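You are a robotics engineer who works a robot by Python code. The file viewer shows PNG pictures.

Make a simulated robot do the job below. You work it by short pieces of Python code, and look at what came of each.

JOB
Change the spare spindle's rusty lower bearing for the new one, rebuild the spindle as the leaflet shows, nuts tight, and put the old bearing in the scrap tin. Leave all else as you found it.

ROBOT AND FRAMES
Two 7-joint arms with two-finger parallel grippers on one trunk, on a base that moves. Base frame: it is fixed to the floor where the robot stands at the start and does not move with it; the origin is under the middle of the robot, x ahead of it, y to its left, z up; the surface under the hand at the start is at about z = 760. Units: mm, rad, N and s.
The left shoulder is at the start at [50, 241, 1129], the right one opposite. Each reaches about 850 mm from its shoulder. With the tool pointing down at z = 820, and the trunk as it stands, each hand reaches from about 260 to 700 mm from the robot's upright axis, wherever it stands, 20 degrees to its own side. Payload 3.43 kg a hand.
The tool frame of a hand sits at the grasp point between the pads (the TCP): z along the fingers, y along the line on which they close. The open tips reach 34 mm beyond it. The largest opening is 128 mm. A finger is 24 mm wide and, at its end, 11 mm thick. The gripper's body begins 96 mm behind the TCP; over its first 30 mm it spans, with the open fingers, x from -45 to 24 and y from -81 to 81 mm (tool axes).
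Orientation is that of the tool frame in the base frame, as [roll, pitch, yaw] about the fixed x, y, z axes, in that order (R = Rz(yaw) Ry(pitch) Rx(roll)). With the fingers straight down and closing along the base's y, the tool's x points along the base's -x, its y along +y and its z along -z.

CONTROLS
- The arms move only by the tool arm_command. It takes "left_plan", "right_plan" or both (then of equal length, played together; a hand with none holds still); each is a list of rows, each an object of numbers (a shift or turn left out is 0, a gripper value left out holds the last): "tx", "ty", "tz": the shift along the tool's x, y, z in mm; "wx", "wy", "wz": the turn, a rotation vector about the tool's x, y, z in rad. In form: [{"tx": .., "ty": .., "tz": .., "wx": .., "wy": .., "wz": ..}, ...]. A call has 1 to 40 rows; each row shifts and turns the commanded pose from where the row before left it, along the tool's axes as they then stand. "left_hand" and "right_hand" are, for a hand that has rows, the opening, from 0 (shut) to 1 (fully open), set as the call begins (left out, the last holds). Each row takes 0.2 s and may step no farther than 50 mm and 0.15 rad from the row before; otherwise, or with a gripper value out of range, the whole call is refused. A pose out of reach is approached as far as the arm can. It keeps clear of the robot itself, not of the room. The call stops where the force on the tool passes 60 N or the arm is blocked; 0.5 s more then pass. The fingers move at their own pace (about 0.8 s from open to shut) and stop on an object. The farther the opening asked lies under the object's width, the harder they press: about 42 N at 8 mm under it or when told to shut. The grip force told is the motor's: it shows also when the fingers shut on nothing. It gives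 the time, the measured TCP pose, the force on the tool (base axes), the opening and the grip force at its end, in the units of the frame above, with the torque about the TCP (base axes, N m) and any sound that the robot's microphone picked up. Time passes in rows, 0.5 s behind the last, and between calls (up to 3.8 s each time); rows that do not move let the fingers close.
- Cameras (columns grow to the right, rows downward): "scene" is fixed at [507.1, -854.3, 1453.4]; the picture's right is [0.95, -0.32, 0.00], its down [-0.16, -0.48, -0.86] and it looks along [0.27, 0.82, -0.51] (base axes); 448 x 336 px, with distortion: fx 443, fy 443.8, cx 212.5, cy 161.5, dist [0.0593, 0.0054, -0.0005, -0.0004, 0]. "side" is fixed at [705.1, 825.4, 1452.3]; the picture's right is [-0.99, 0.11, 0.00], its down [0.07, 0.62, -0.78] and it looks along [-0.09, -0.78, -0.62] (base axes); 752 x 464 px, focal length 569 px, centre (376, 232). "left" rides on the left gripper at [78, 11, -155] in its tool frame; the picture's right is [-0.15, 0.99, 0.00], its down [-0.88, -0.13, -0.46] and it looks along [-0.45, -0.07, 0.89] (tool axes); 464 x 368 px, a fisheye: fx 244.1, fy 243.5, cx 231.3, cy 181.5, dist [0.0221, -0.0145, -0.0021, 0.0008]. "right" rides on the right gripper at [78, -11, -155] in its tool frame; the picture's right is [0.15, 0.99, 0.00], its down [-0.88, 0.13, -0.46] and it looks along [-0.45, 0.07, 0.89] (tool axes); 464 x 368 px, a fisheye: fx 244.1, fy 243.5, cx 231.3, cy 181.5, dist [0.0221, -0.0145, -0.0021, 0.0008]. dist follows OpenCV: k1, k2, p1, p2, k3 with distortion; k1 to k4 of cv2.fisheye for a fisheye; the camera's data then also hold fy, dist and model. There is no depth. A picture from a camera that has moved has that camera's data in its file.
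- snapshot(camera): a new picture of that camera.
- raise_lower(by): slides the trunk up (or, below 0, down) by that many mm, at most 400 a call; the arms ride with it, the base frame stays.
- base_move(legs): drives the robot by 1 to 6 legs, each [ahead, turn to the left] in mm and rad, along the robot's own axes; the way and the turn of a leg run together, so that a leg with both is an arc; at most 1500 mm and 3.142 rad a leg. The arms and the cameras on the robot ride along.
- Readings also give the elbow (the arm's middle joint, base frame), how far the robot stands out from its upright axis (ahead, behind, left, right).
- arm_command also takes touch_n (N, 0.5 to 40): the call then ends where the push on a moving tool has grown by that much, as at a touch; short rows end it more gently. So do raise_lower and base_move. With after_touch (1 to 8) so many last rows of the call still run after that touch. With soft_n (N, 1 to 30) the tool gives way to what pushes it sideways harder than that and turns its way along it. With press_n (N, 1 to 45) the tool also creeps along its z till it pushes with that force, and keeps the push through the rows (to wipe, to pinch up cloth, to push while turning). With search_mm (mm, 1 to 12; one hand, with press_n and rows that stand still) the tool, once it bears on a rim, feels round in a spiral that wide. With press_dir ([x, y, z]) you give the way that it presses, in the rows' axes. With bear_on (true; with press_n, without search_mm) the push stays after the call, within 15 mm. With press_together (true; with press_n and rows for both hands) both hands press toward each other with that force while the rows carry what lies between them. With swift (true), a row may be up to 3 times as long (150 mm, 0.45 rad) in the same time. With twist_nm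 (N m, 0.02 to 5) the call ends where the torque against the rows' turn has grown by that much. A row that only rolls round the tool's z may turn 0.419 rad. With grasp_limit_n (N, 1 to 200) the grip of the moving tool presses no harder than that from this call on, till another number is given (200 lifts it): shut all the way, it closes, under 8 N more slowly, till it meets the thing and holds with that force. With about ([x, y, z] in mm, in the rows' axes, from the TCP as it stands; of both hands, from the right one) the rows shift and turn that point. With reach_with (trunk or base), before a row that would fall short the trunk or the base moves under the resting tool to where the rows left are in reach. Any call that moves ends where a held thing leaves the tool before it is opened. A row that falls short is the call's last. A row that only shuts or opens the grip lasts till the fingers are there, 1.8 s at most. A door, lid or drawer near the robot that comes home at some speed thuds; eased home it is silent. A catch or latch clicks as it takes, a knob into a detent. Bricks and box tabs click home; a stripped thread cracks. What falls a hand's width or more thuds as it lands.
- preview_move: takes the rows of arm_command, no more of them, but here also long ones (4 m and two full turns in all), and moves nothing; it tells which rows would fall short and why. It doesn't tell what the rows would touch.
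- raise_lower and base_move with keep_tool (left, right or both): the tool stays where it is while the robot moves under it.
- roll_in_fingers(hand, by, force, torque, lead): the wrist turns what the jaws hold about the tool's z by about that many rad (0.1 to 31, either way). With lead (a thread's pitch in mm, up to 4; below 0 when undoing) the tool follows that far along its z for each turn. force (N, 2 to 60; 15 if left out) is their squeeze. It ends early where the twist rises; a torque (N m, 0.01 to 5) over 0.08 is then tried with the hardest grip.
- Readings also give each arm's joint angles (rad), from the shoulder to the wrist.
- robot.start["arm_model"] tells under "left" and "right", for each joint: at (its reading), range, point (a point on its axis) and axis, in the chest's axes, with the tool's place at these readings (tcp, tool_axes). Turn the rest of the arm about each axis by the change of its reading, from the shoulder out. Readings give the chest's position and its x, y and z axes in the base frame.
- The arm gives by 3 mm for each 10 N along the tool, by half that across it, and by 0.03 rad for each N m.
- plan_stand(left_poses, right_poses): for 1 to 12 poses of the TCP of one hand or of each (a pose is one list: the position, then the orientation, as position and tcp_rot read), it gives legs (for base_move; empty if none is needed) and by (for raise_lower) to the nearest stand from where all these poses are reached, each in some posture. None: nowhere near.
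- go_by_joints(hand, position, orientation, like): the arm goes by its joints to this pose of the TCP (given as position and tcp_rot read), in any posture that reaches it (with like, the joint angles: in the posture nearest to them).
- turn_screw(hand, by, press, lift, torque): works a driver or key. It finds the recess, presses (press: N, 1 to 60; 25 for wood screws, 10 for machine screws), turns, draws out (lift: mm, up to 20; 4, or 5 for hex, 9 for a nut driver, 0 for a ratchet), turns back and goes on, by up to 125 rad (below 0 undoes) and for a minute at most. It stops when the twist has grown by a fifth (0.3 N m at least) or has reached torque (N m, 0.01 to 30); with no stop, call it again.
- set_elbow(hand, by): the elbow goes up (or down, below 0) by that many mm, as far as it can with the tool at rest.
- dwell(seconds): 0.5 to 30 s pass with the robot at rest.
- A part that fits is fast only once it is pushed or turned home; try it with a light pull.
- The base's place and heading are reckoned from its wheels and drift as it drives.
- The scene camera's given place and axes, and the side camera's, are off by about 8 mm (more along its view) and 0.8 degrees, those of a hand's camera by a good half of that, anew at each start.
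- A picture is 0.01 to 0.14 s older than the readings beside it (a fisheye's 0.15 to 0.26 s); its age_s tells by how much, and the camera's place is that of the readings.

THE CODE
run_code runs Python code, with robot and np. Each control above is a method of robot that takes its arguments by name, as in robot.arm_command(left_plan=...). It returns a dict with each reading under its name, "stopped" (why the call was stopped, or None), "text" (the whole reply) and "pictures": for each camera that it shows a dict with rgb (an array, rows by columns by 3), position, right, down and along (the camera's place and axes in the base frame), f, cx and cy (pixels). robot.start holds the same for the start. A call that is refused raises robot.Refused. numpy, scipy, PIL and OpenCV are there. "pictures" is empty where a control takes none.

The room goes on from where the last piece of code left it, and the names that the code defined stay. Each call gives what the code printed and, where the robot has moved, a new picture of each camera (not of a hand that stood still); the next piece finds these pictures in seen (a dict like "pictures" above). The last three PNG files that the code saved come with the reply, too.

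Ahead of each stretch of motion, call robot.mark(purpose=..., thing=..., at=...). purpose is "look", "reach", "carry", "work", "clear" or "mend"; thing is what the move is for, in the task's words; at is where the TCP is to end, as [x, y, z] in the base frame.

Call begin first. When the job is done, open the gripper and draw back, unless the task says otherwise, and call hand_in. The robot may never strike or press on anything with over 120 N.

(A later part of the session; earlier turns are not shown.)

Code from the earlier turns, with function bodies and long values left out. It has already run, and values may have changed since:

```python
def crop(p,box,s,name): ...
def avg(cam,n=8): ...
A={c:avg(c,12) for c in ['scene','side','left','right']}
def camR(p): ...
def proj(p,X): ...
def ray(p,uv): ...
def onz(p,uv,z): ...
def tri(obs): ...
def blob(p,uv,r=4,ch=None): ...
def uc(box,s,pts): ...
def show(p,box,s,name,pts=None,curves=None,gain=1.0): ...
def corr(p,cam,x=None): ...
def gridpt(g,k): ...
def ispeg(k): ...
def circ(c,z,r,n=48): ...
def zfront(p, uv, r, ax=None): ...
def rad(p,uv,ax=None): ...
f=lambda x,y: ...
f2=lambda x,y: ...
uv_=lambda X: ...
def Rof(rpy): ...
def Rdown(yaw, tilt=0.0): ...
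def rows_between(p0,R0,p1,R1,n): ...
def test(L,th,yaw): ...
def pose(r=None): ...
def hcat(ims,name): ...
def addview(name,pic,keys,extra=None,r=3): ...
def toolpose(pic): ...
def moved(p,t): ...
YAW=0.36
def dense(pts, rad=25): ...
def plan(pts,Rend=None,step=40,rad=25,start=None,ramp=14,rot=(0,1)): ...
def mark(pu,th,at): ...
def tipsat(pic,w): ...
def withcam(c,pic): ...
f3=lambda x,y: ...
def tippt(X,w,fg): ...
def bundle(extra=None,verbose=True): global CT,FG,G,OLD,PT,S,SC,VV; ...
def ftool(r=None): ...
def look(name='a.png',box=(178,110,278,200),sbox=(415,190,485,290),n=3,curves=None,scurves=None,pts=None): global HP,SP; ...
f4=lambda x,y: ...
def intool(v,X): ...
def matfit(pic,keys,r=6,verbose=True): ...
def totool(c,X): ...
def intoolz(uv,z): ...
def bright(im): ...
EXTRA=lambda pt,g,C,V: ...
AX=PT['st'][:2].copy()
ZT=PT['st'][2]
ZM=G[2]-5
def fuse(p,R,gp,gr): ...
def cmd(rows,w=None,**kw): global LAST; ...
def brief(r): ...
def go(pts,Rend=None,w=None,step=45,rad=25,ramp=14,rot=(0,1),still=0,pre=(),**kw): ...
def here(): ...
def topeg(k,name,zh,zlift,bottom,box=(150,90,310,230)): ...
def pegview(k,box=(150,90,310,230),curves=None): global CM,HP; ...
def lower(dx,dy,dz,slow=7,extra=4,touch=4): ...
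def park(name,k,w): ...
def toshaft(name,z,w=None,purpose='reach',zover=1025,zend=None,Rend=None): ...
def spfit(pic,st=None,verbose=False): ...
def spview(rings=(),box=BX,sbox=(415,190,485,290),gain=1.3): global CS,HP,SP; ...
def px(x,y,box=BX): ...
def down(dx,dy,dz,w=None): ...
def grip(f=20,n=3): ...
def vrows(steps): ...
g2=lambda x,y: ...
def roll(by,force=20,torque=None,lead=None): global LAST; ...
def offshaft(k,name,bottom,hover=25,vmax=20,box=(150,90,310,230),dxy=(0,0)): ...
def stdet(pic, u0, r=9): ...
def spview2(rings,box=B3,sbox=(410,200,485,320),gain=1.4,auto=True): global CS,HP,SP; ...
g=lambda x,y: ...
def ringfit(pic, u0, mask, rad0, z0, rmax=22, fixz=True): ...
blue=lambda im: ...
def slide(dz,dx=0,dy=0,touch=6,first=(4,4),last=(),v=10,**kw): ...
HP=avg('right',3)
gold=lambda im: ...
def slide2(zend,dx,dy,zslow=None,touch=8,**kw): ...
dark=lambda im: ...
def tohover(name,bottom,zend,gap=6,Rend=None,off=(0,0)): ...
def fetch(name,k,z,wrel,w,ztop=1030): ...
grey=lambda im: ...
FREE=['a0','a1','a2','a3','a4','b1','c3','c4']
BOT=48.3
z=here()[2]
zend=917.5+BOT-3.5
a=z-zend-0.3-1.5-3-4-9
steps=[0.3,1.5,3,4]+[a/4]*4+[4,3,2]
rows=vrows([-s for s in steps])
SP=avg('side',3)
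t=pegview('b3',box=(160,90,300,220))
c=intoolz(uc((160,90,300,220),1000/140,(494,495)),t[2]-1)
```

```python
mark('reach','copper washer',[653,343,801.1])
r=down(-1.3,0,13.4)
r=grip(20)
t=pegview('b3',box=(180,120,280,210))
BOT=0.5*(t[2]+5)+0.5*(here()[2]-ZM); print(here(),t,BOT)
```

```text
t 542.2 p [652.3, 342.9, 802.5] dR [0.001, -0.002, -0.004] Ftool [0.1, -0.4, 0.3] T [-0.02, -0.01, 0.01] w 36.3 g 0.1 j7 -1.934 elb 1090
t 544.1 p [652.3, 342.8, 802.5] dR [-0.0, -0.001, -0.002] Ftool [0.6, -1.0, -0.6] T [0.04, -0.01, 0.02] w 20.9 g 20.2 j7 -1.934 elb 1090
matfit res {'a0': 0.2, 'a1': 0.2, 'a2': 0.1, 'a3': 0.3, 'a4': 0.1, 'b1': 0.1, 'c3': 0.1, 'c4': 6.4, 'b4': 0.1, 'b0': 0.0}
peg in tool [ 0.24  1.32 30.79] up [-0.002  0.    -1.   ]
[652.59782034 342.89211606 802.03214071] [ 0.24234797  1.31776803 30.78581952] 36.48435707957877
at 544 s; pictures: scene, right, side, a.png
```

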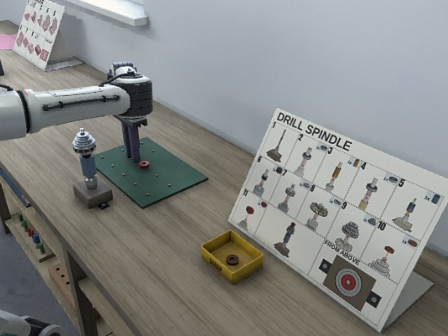

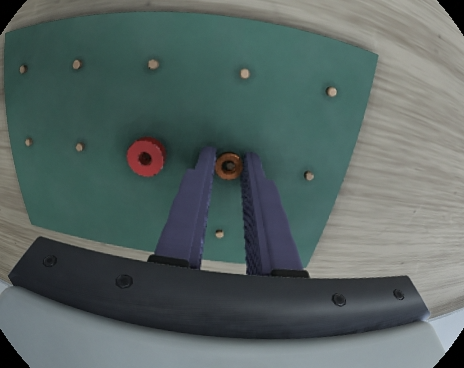

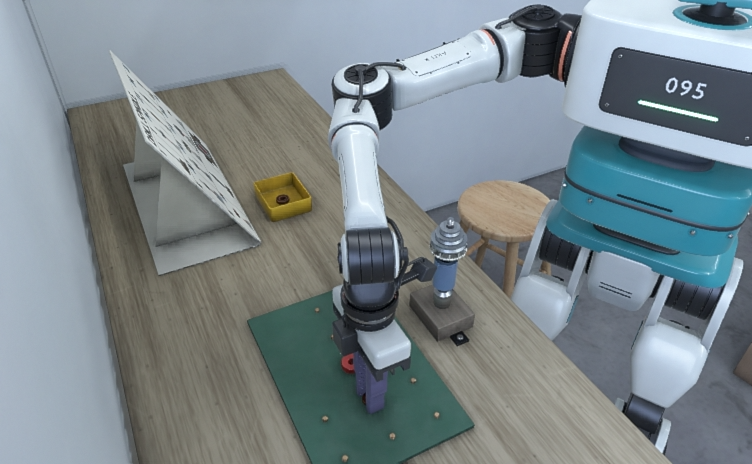

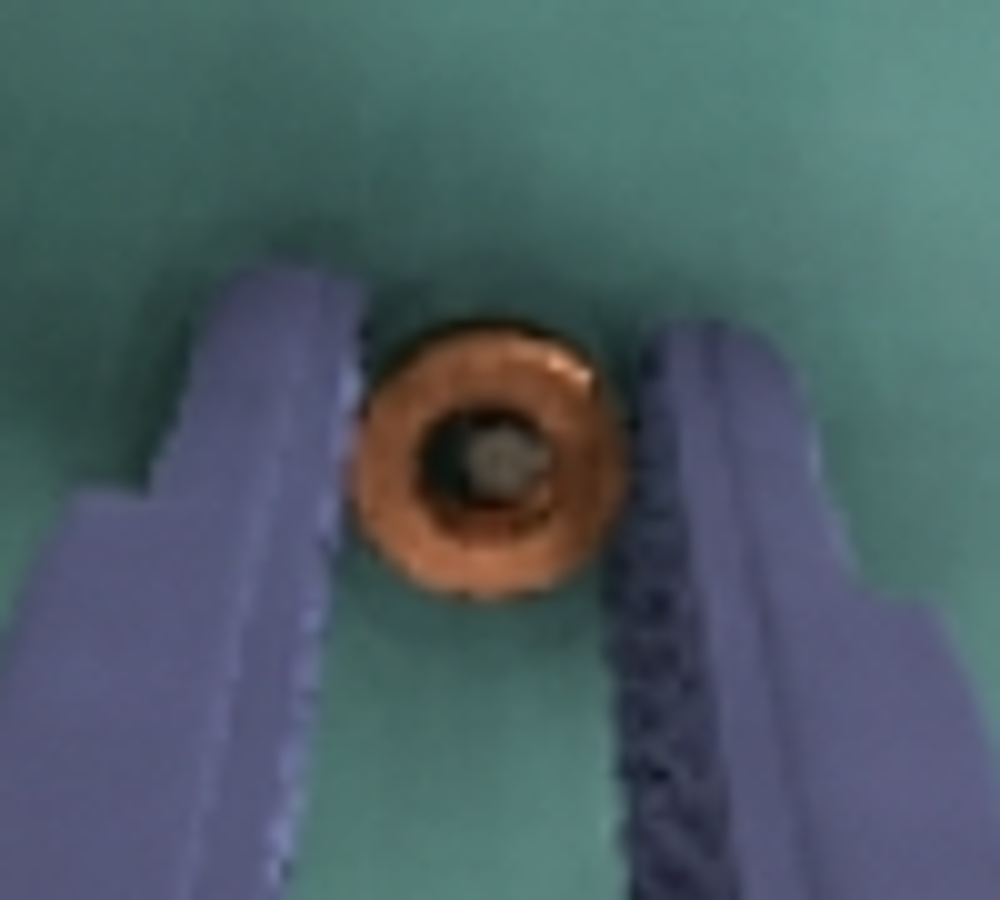

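```python
BOT=36.0
c=intoolz(uc((180,120,280,210),10,(488,471)),BOT-6); print(c)
OFF=(c[0],c[1])
def tohover(name,bottom,zend,gap=6,Rend=None,off=(0,0),still=2):
    p=here(); mark('carry',name,[*AX,zend]); zo=ZT+bottom+32; tg=(np.r_[AX,0]-Rdown(YAW)@np.r_[off,0])[:2]
    return go([[p[0],p[1],zo],[*tg,zo],[*tg,ZT+bottom+gap]],Rend=Rend,rad=[80,14],still=still)
r=tohover('copper washer',BOT,947+BOT,gap=5,off=OFF)
FREE.append('b3')
t=spview2([(947,15)],box=(180,115,280,205),auto=False); print(t, here())
```

```text
[-1.00358433e+00  1.19555116e-02  3.00000000e+01]
t 547.0 p [518.4, 188.7, 1003.8] dR [0.0, 0.001, -0.002] Ftool [0.8, 0.4, 0.3] T [0.0, 0.0, 0.0] w 20.9 g 20.3 j7 -1.412 elb 1171
spfit n 6 res [0.2, 0.1, 0.2, 0.2, 0.1, 0.1] shaft top in tool [ 1.1   1.46 39.93] up [ 0.001 -0.002 -1.   ]
[ 1.09725878  1.45839077 39.92853164] [ 517.80626674  188.34298979 1003.47532446]
at 547 s; pictures: scene, right, side, a.png
```

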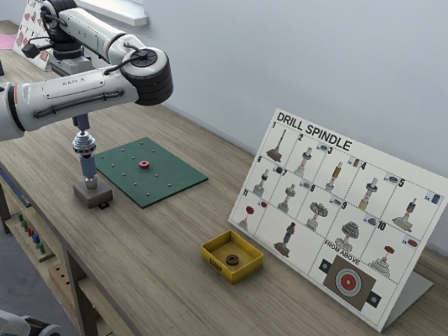

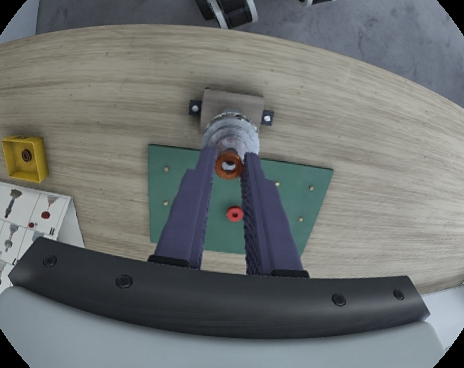

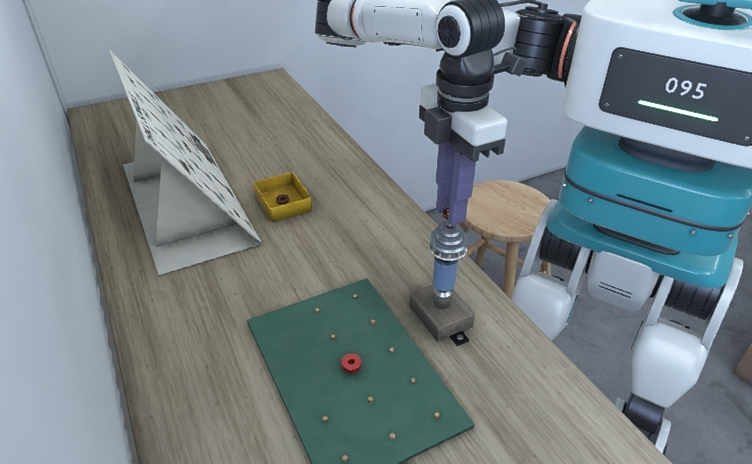

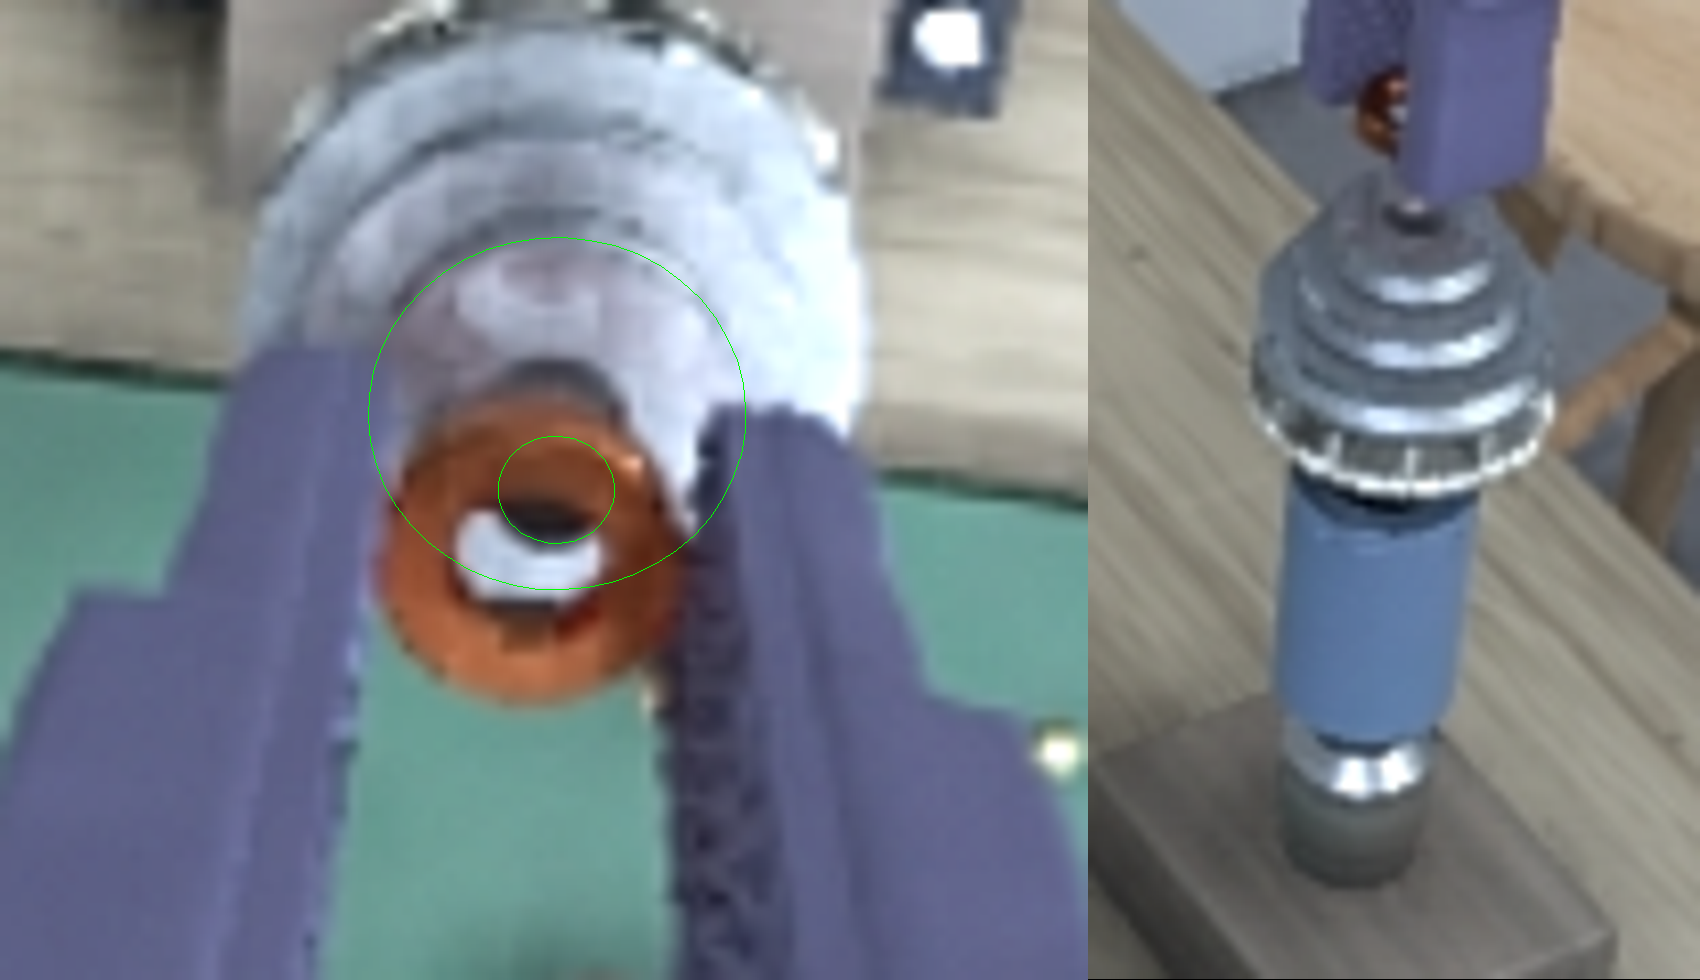

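```python
r=cmd([dict(tx=1.75,ty=1.15,tz=2.0),dict(tz=0),dict(tz=0)])
t=spview2([(947,15)],box=(180,115,280,205),auto=False); print(t, here())
```

```text
t 547.7 p [516.4, 188.6, 1001.5] dR [0.001, -0.003, -0.001] Ftool [-1.2, -0.8, 0.6] T [-0.04, 0.01, -0.02] w 20.9 g 20.7 j7 -1.403 elb 1174
spfit n 7 res [0.3, 0.3, 0.0, 0.4, 0.1, 0.2, 0.2] shaft top in tool [-0.28 -0.1  38.11] up [-0.002 -0.    -1.   ]
[-0.27612324 -0.1020406  38.10590564] [ 516.0178929   188.72215411 1001.48541354]
at 548 s; pictures: scene, side, a.png
```

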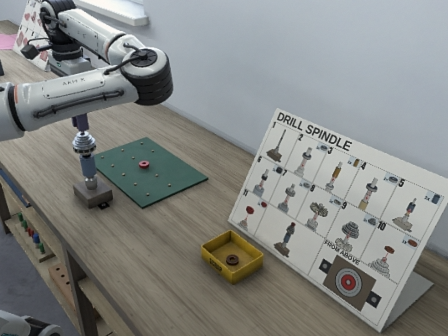

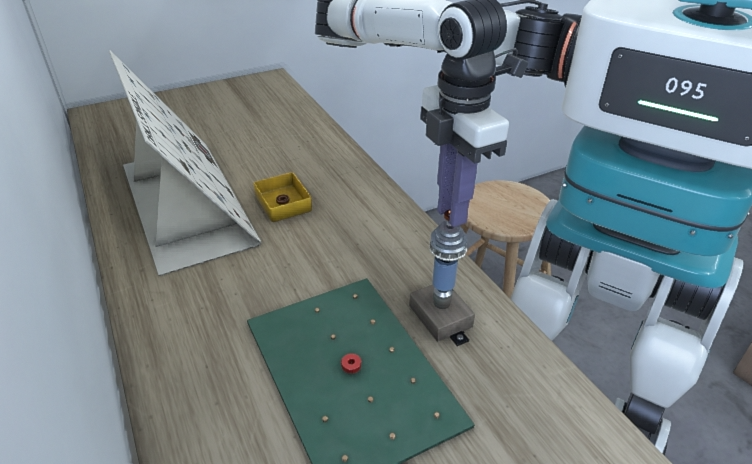

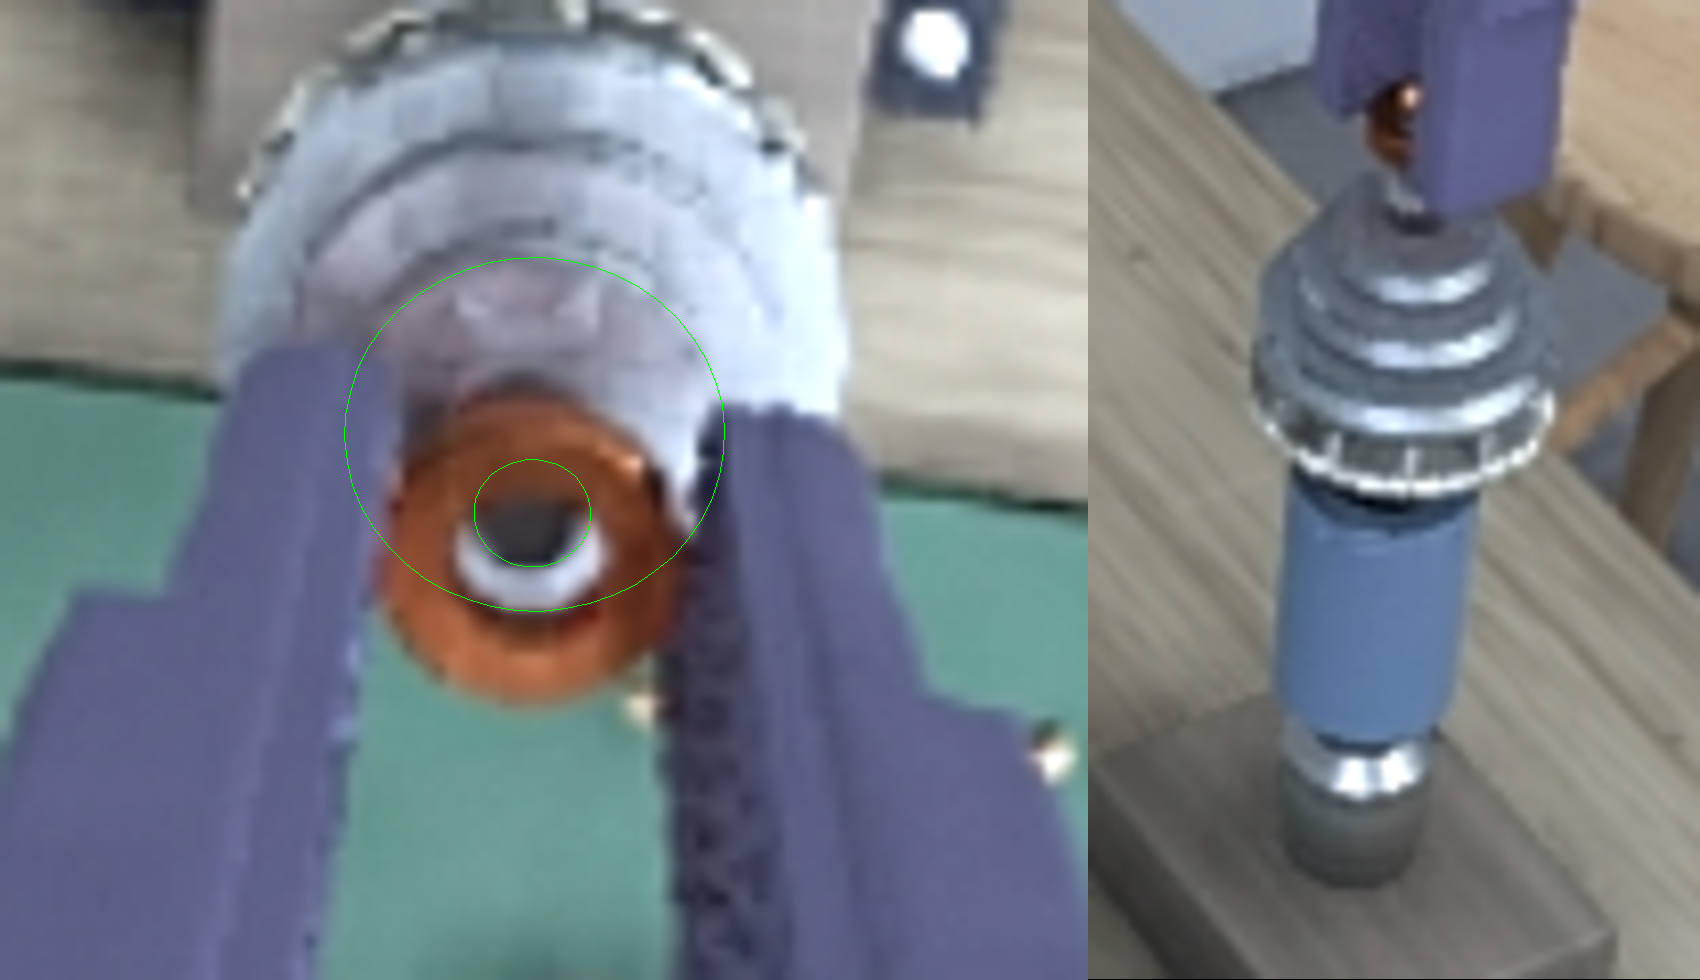

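```python
steps=[1.0,2,3,4,4,3,2,2]
rows=vrows([-s for s in steps]); rows[0]['tx']+=0.5; rows[0]['ty']+=-0.1
r=cmd(rows,touch_n=6)
print(here()[2]-BOT)
look(box=(180,115,280,205),sbox=(420,200,480,280))
```

```text
t 550.0 p [517.0, 188.6, 984.2] dR [0.002, -0.007, -0.003] Ftool [-2.2, -0.8, -0.2] T [0.01, -0.04, 0.01] w 20.9 g 20.6 j7 -1.395 elb 1164
    stopped in row 8 (right hand): the force on the tool changed by as much as was asked; the commanded pose now lies on the row's line, as far along as the tool got
948.2
cam pose [517.2 189.2 983.4]
at 550 s; pictures: scene, right, side, a.png
```

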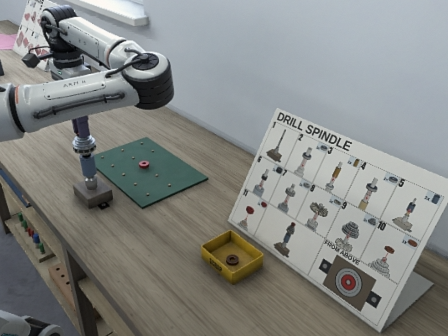

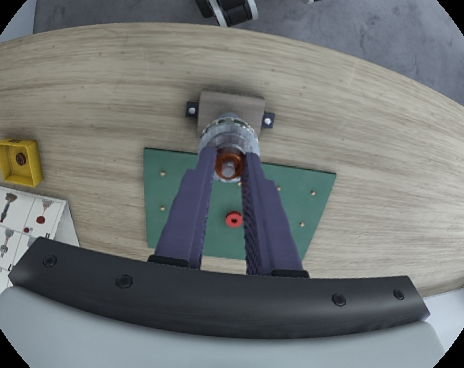

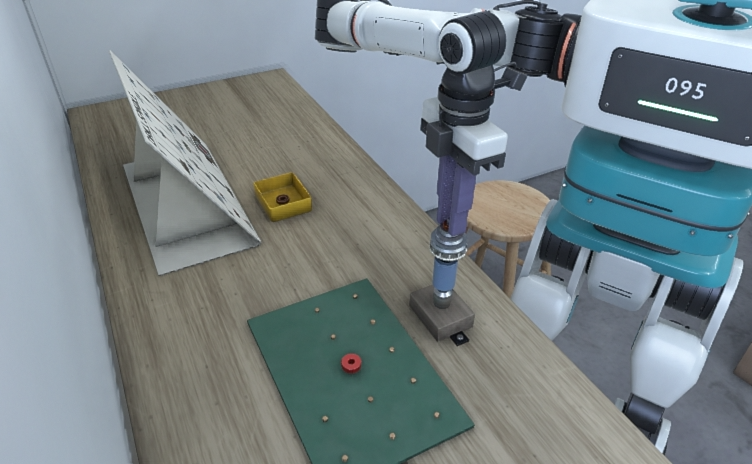

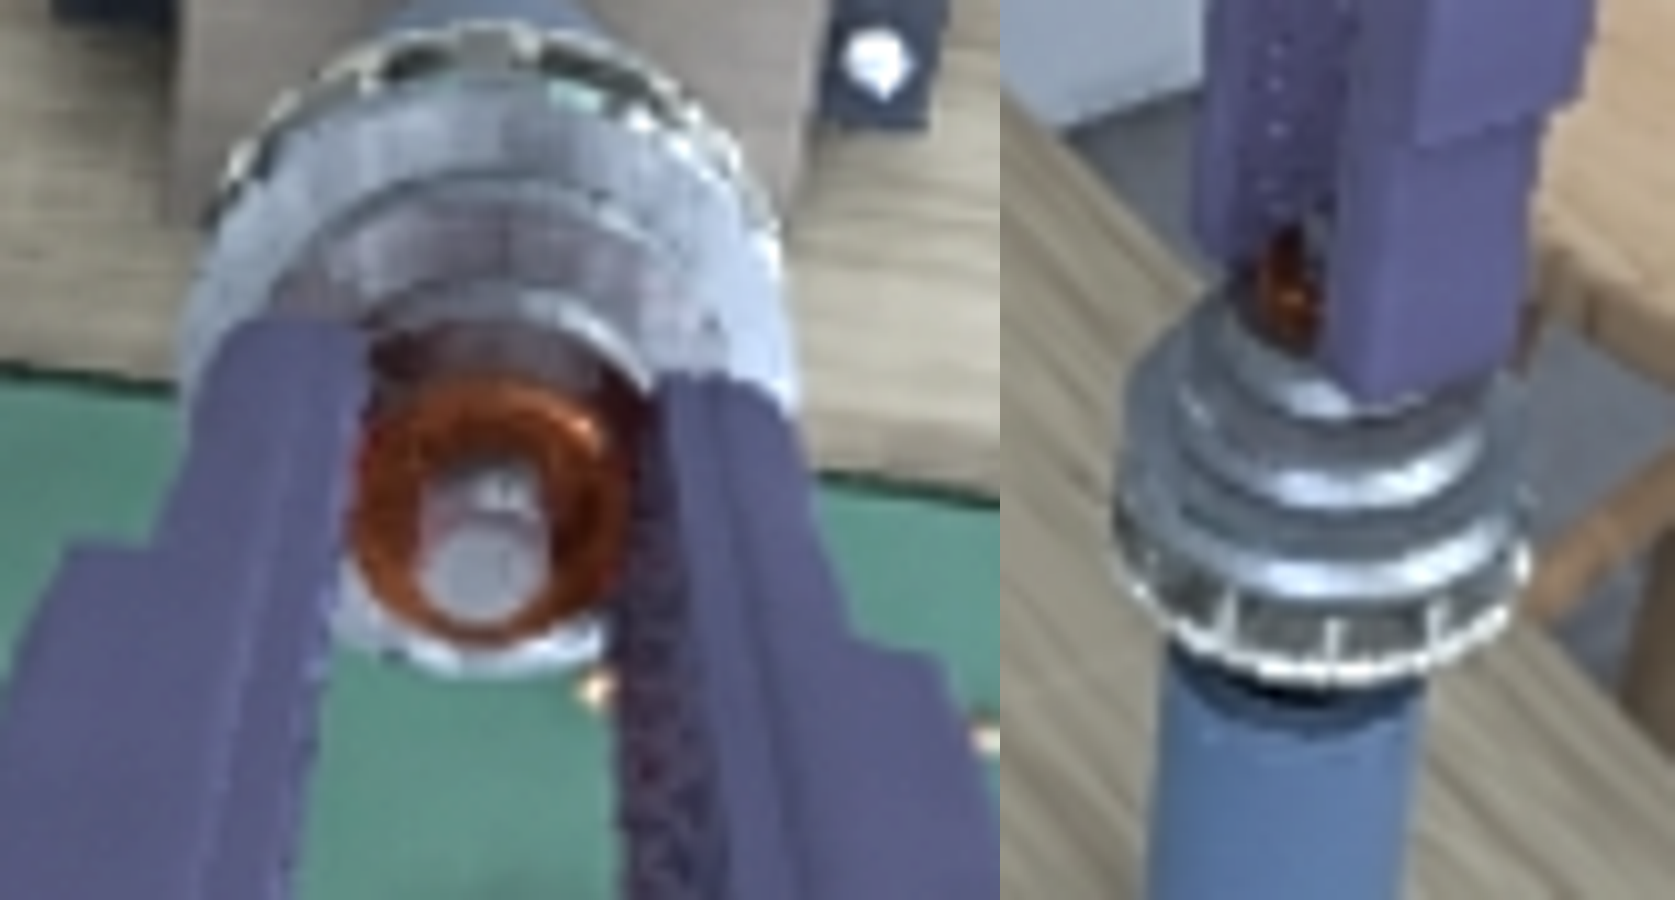

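```python
def fetch(name,k,z,wrel,w,ztop=1030,still=2):
    p=here(); P=gridpt(G,k)
    mark('clear','spindle',[p[0],p[1],ztop]); cmd([dict(tz=0)],w=wrel)
    mark('reach',name,[*P[:2],z])
    return go([[p[0],p[1],ztop],[*P[:2],ztop-45],[*P[:2],z]],w=w,rad=[20,100],ramp=12,still=still)
r=fetch('red nut','b2',819,36,42)
t=pegview('b2',box=(180,110,280,200))
SP=avg('side',3)
hcat([show(A['side'],(410,200,485,345),7,None),show(SP,(410,200,485,345),7,None)],'b.png')
```

```text
t 550.7 p [515.3, 188.0, 983.3] dR [-0.002, -0.002, 0.006] Ftool [-0.3, -0.6, 0.5] T [-0.0, 0.01, -0.03] w 35.9 g 0.1 j7 -1.405 elb 1161
t 553.4 p [674.2, 284.5, 818.4] dR [-0.002, -0.002, 0.006] Ftool [0.9, 0.2, -0.2] T [0.0, -0.03, 0.0] w 42.1 g 0.1 j7 -1.963 elb 1099
matfit res {'a0': 0.1, 'a1': 0.1, 'a2': 0.0, 'a3': 0.1, 'a4': 0.1, 'b1': 0.2, 'c3': 3.2, 'c4': 0.1, 'b4': 0.1, 'b0': 0.2, 'b3': 0.2}
peg in tool [-0.84 -1.2  46.93] up [ 0.001 -0.003 -1.   ]
at 553 s; pictures: scene, right, side, a.png, b.png
```

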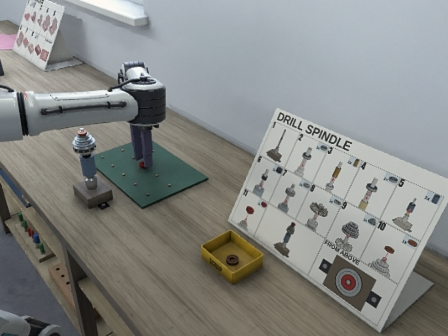

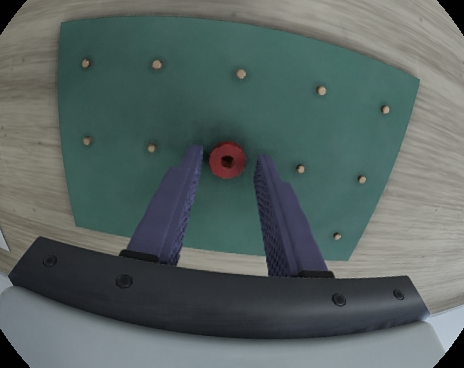

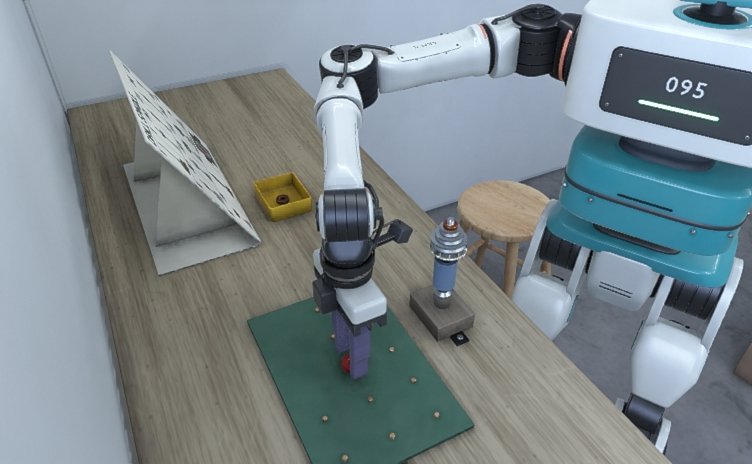

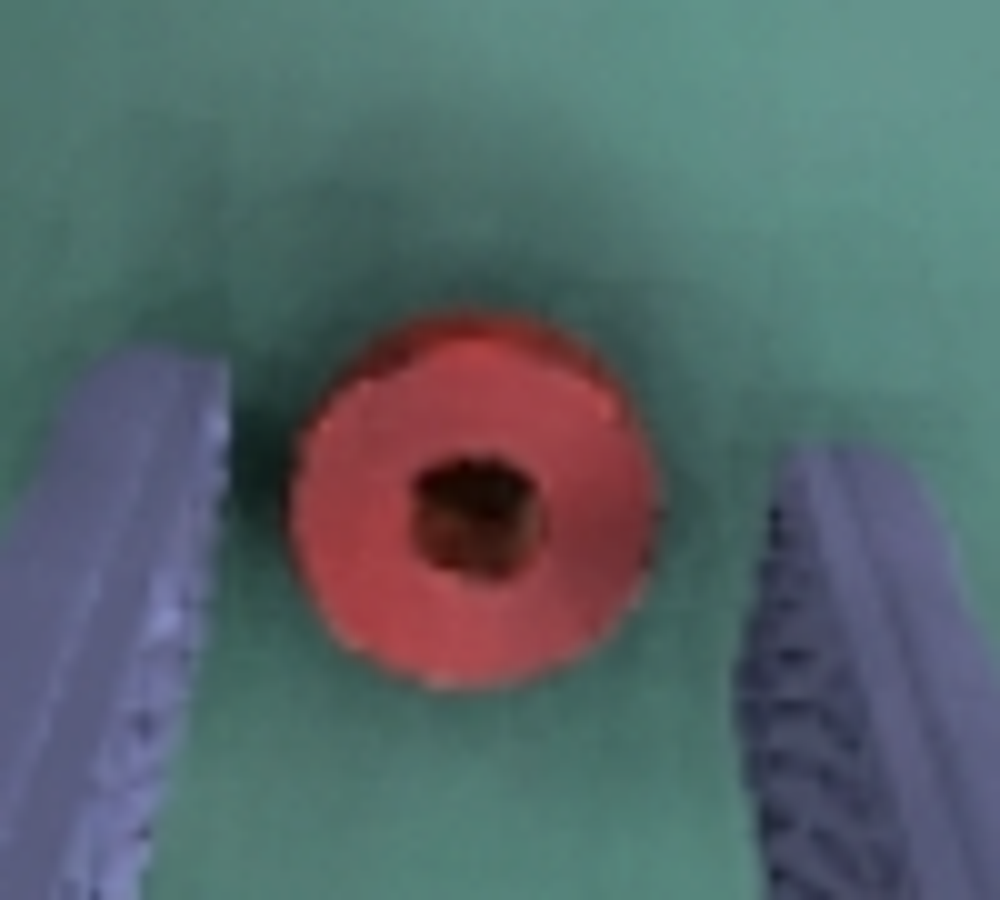

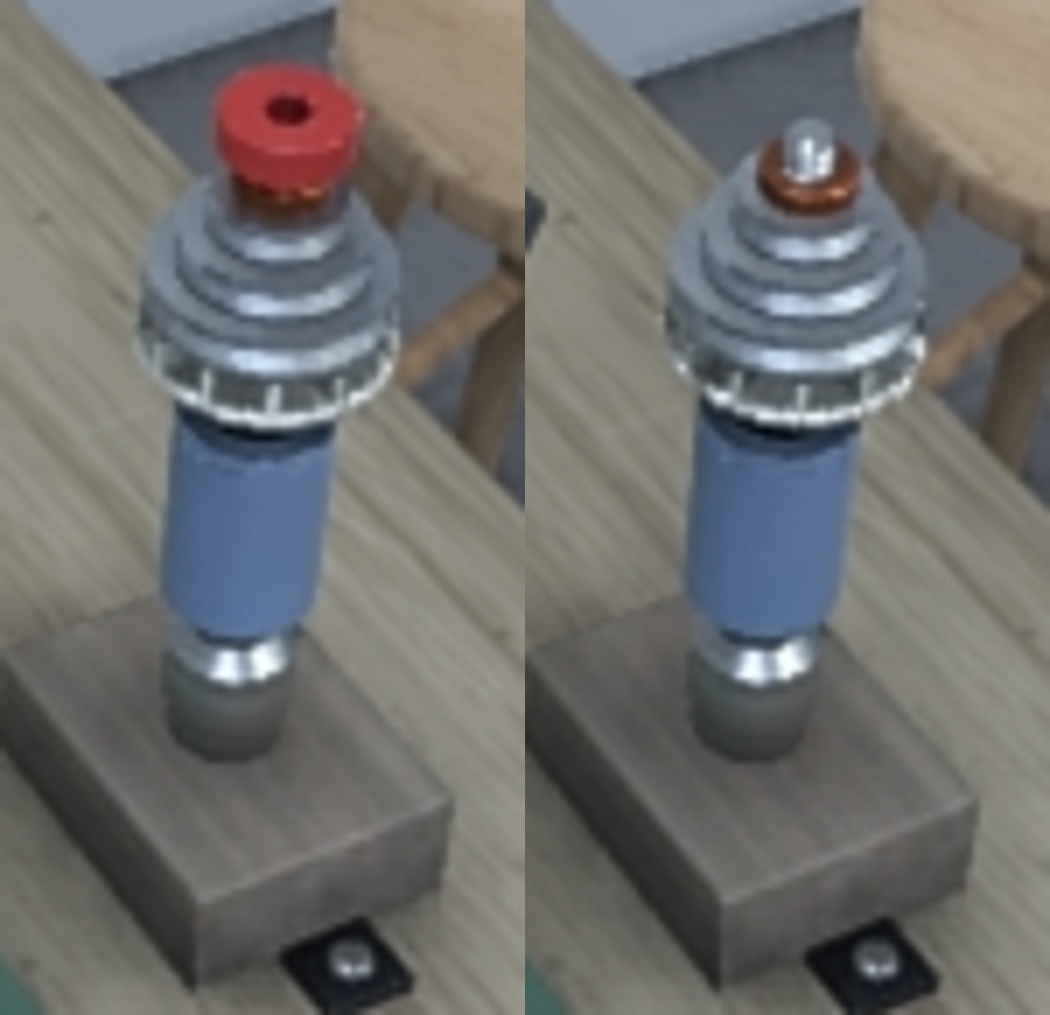

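```python
mz=t[2]+5
for h in (13,14,15):
    c=intoolz(uc((180,110,280,200),10,(475,516)),mz-h); print(h,c)
c=intoolz(uc((180,110,280,200),10,(475,516)),mz-14)
box=(203,135,253,185)
show(HP,box,20,'a.png',None,[proj(CT,circ(c[:2],mz-14,5.3)),proj(CT,circ(c[:2],mz-14,15)),proj(CT,circ(c[:2],mz,15))],gain=1.4)
```

```text
13 [-0.27626737 -1.24908113 38.92878979]
14 [ 0.13751561 -1.29107131 37.92878979]
15 [ 0.55129859 -1.33306149 36.92878979]
at 553 s; pictures: a.png
```

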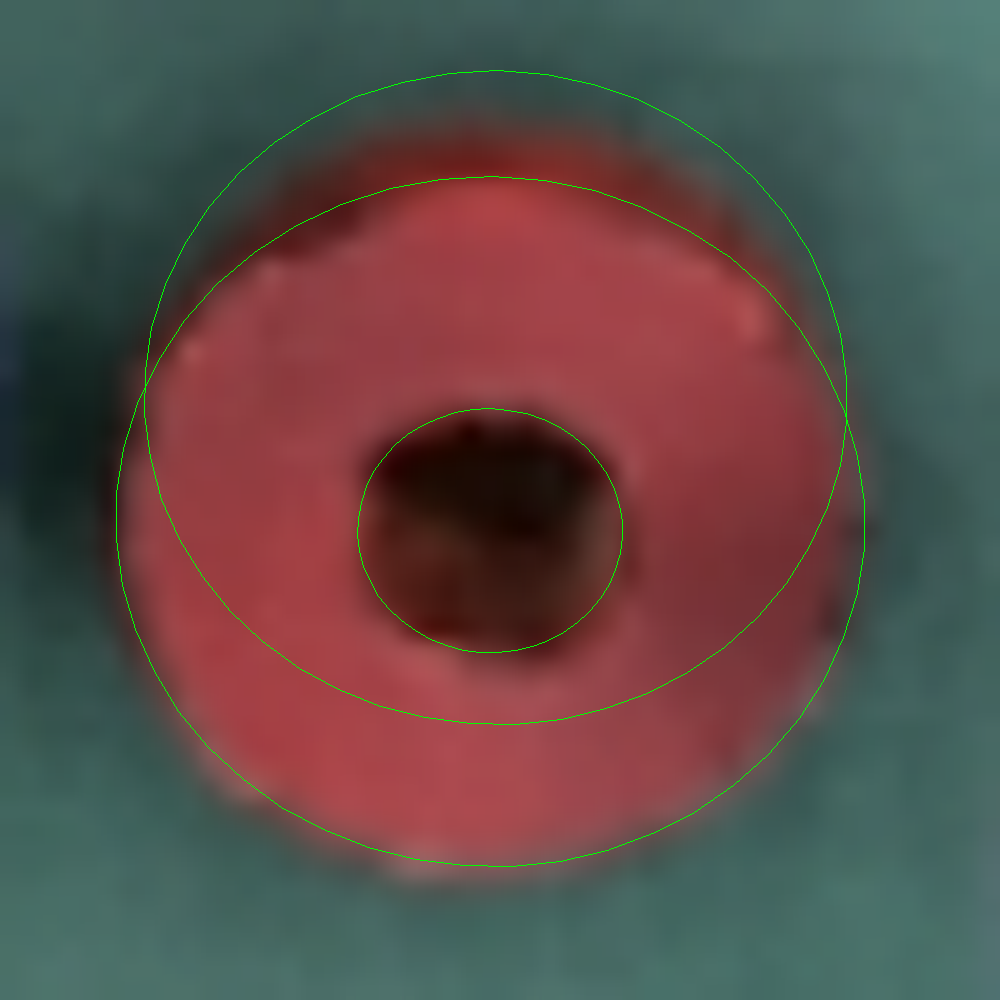

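```python
mark('reach','red nut',[675.5,282,803.5])
r=down(-0.2,-1.0,14.6)
r=grip(20)
t=pegview('b2',box=(180,120,280,210))
BOT=t[2]+5; print(here(),t,BOT)
```

```text
t 554.1 p [674.7, 281.7, 803.7] dR [-0.002, -0.002, 0.006] Ftool [-0.3, -0.4, -0.1] T [-0.02, -0.01, -0.02] w 42.1 g 0.1 j7 -1.965 elb 1089
t 556.1 p [674.6, 282.8, 804.4] dR [-0.002, -0.002, 0.006] Ftool [-0.5, -0.6, 0.8] T [-0.0, -0.02, 0.01] w 28.8 g 19.9 j7 -1.965 elb 1090
matfit res {'a0': 0.1, 'a1': 0.1, 'a2': 0.1, 'a3': 0.1, 'a4': 0.1, 'b1': 0.3, 'c3': 10.9, 'c4': 0.1, 'b4': 0.2, 'b0': 0.2, 'b3': 0.1}
peg in tool [-0.91  0.73 32.98] up [-0.001 -0.004 -1.   ]
[674.96073648 282.33551786 804.1457512 ] [-0.90589136  0.73497044 32.98392067] 37.98392067177778
at 556 s; pictures: scene, right, side, a.png
```

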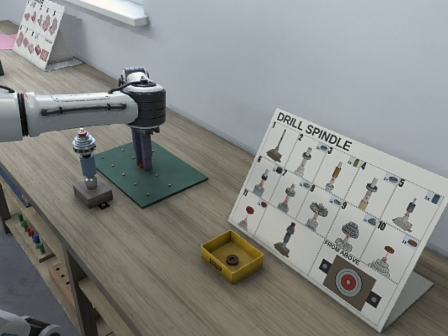

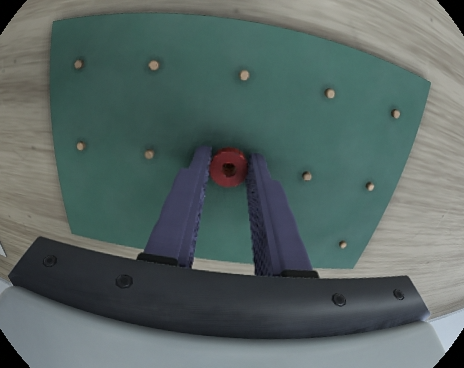

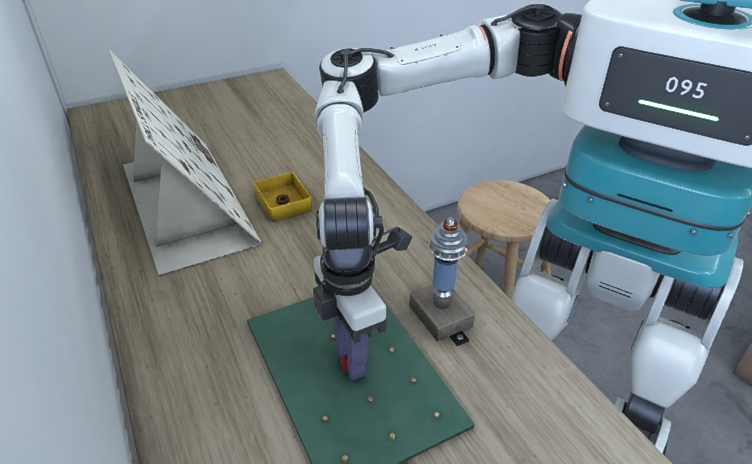

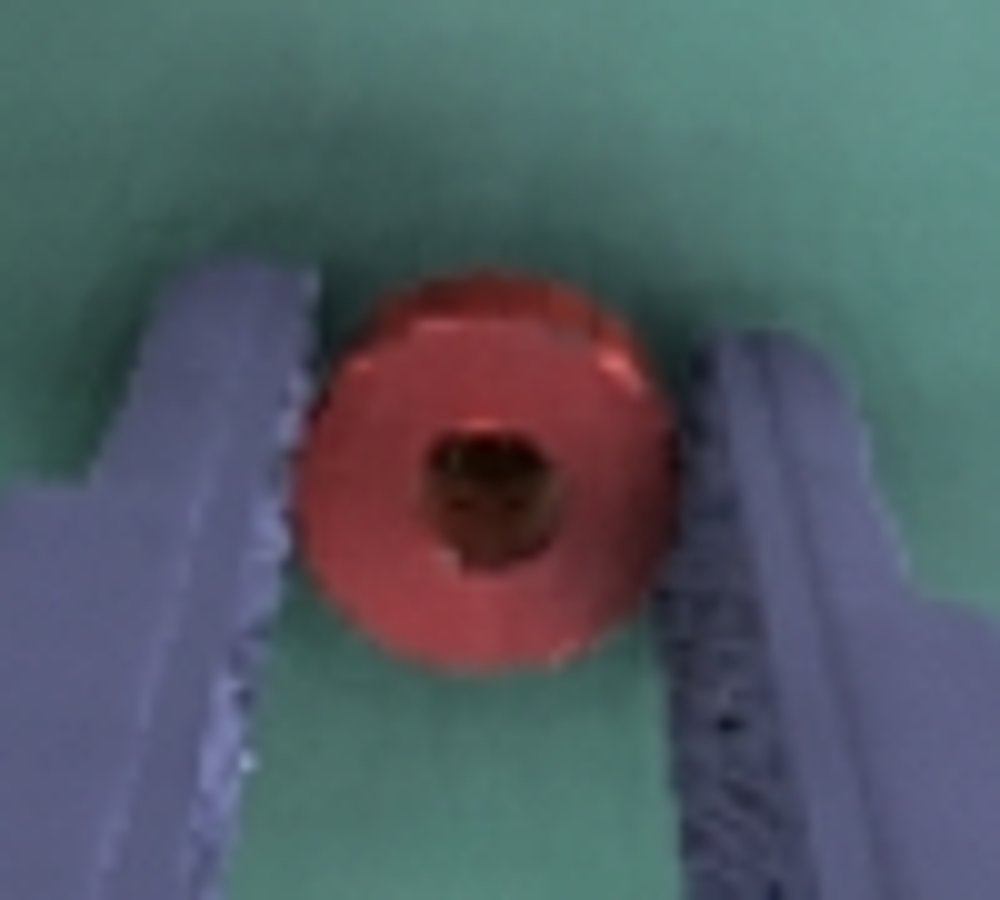

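```python
BOT=38.0
c=intoolz(uc((180,120,280,210),10,(488,497)),BOT-14); print(c)
OFF=(c[0],c[1])
r=tohover('red nut',BOT,958+BOT,gap=5,off=(c[0]+1.0,c[1]+0.6))
FREE.append('b2')
t=spview2([(947,15),(953,11)],box=(180,115,280,205),auto=False); print(t, here())
```

```text
[-4.81750741e-01  5.03242406e-03  2.40000000e+01]
t 559.0 p [518.2, 186.9, 1004.7] dR [-0.003, 0.002, -0.001] Ftool [0.2, -0.3, 0.5] T [-0.04, -0.04, 0.02] w 28.8 g 20.4 j7 -1.403 elb 1166
spfit n 6 res [0.0, 0.1, 0.2, 0.1, 0.3, 0.2] shaft top in tool [-1.24  2.08 41.98] up [ 0.003 -0.003 -1.   ]
[-1.24005706  2.07763144 41.98251882] [ 518.7061897   187.61161617 1005.03532446]
at 559 s; pictures: scene, right, side, a.png
```

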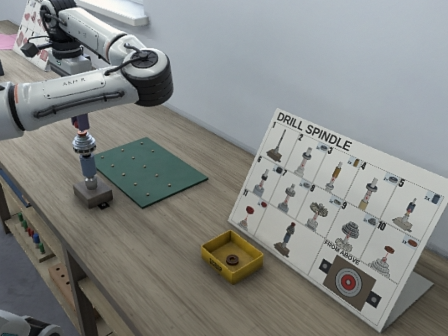

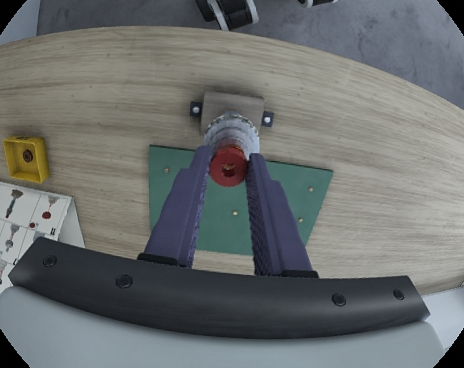

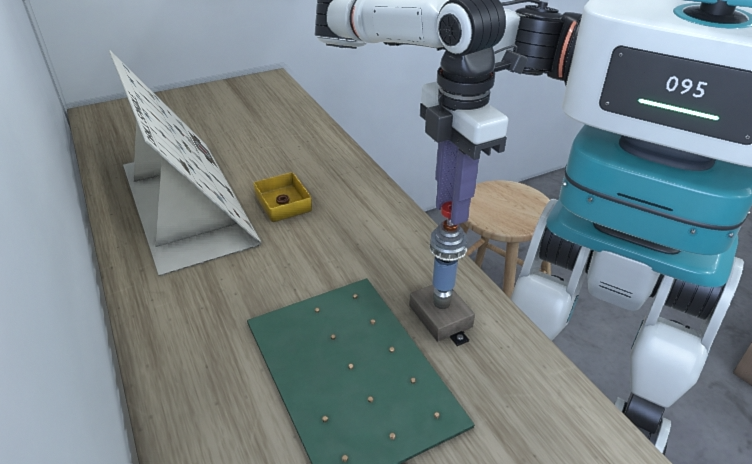

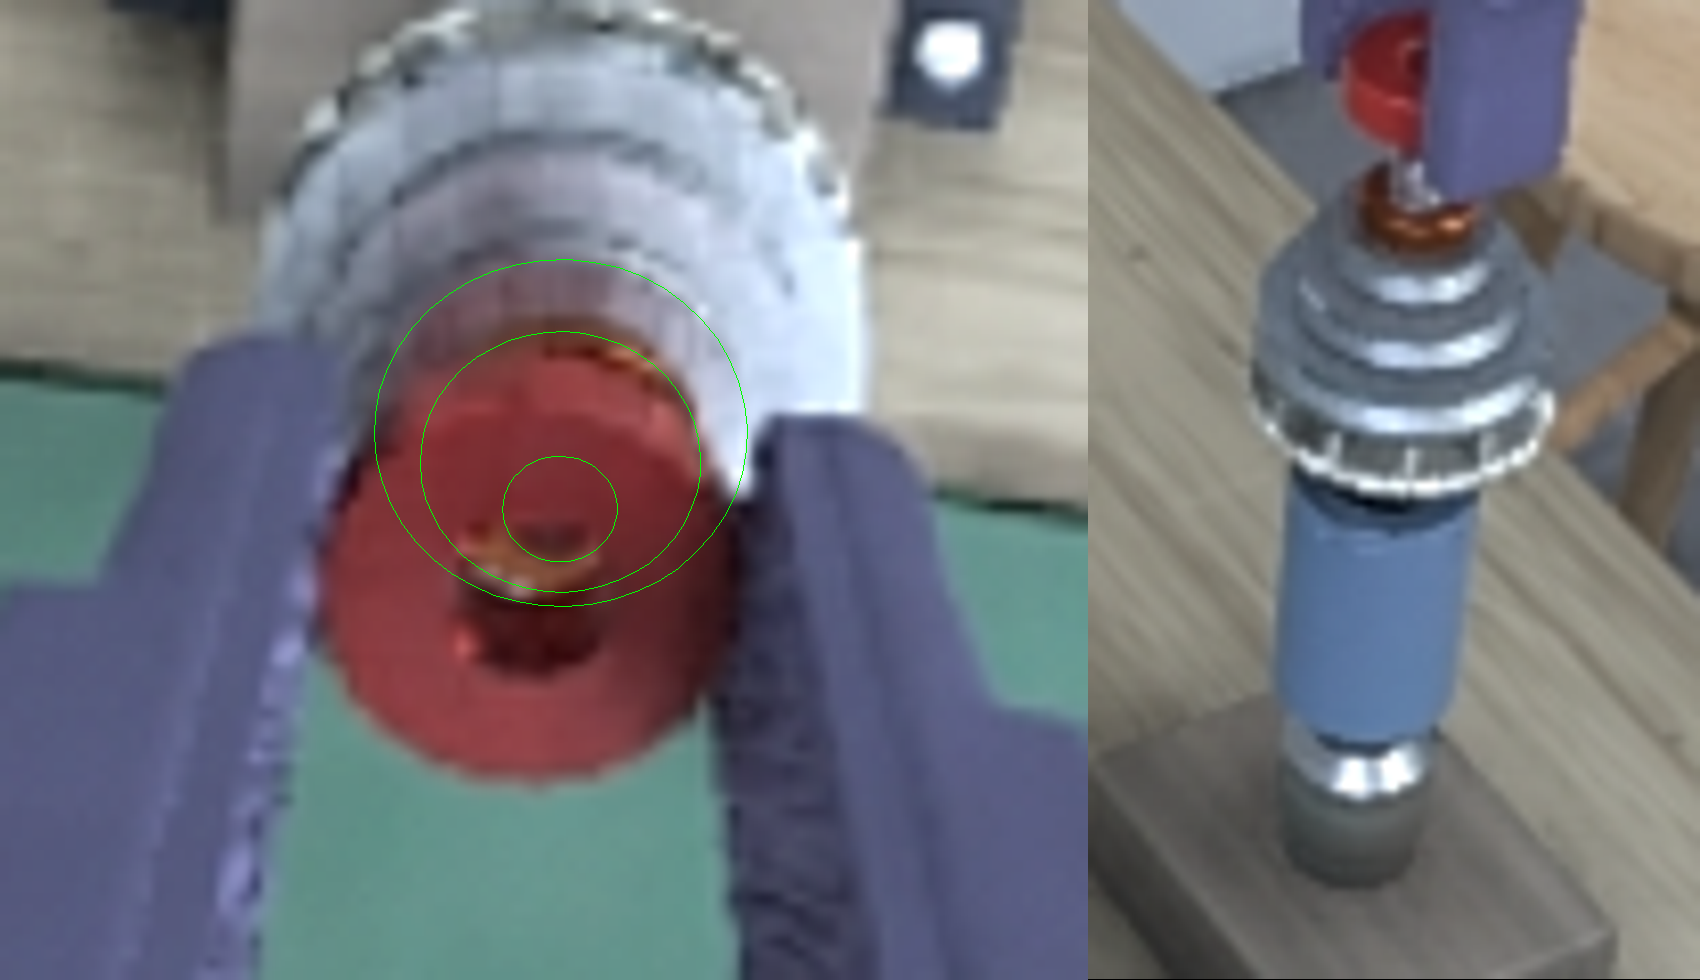

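```python
r=cmd([dict(tx=-0.6,ty=1.7,tz=2.0),dict(tz=0),dict(tz=0)])
t=spview2([(947,15),(953,11)],box=(180,115,280,205),auto=False); print(t, here())
```

```text
t 559.7 p [519.5, 189.0, 1003.2] dR [-0.002, 0.0, -0.0] Ftool [0.2, -0.8, 0.5] T [-0.02, -0.02, 0.01] w 28.8 g 20.1 j7 -1.407 elb 1170
spfit n 6 res [0.2, 0.2, 0.1, 0.2, 0.1, 0.2] shaft top in tool [-0.04  0.33 39.41] up [ 0.001 -0.002 -1.   ]
[-3.57778385e-02  3.30142204e-01  3.94057783e+01] [ 519.00114003  189.2479496  1003.10078938]
at 560 s; pictures: scene, side, a.png
```

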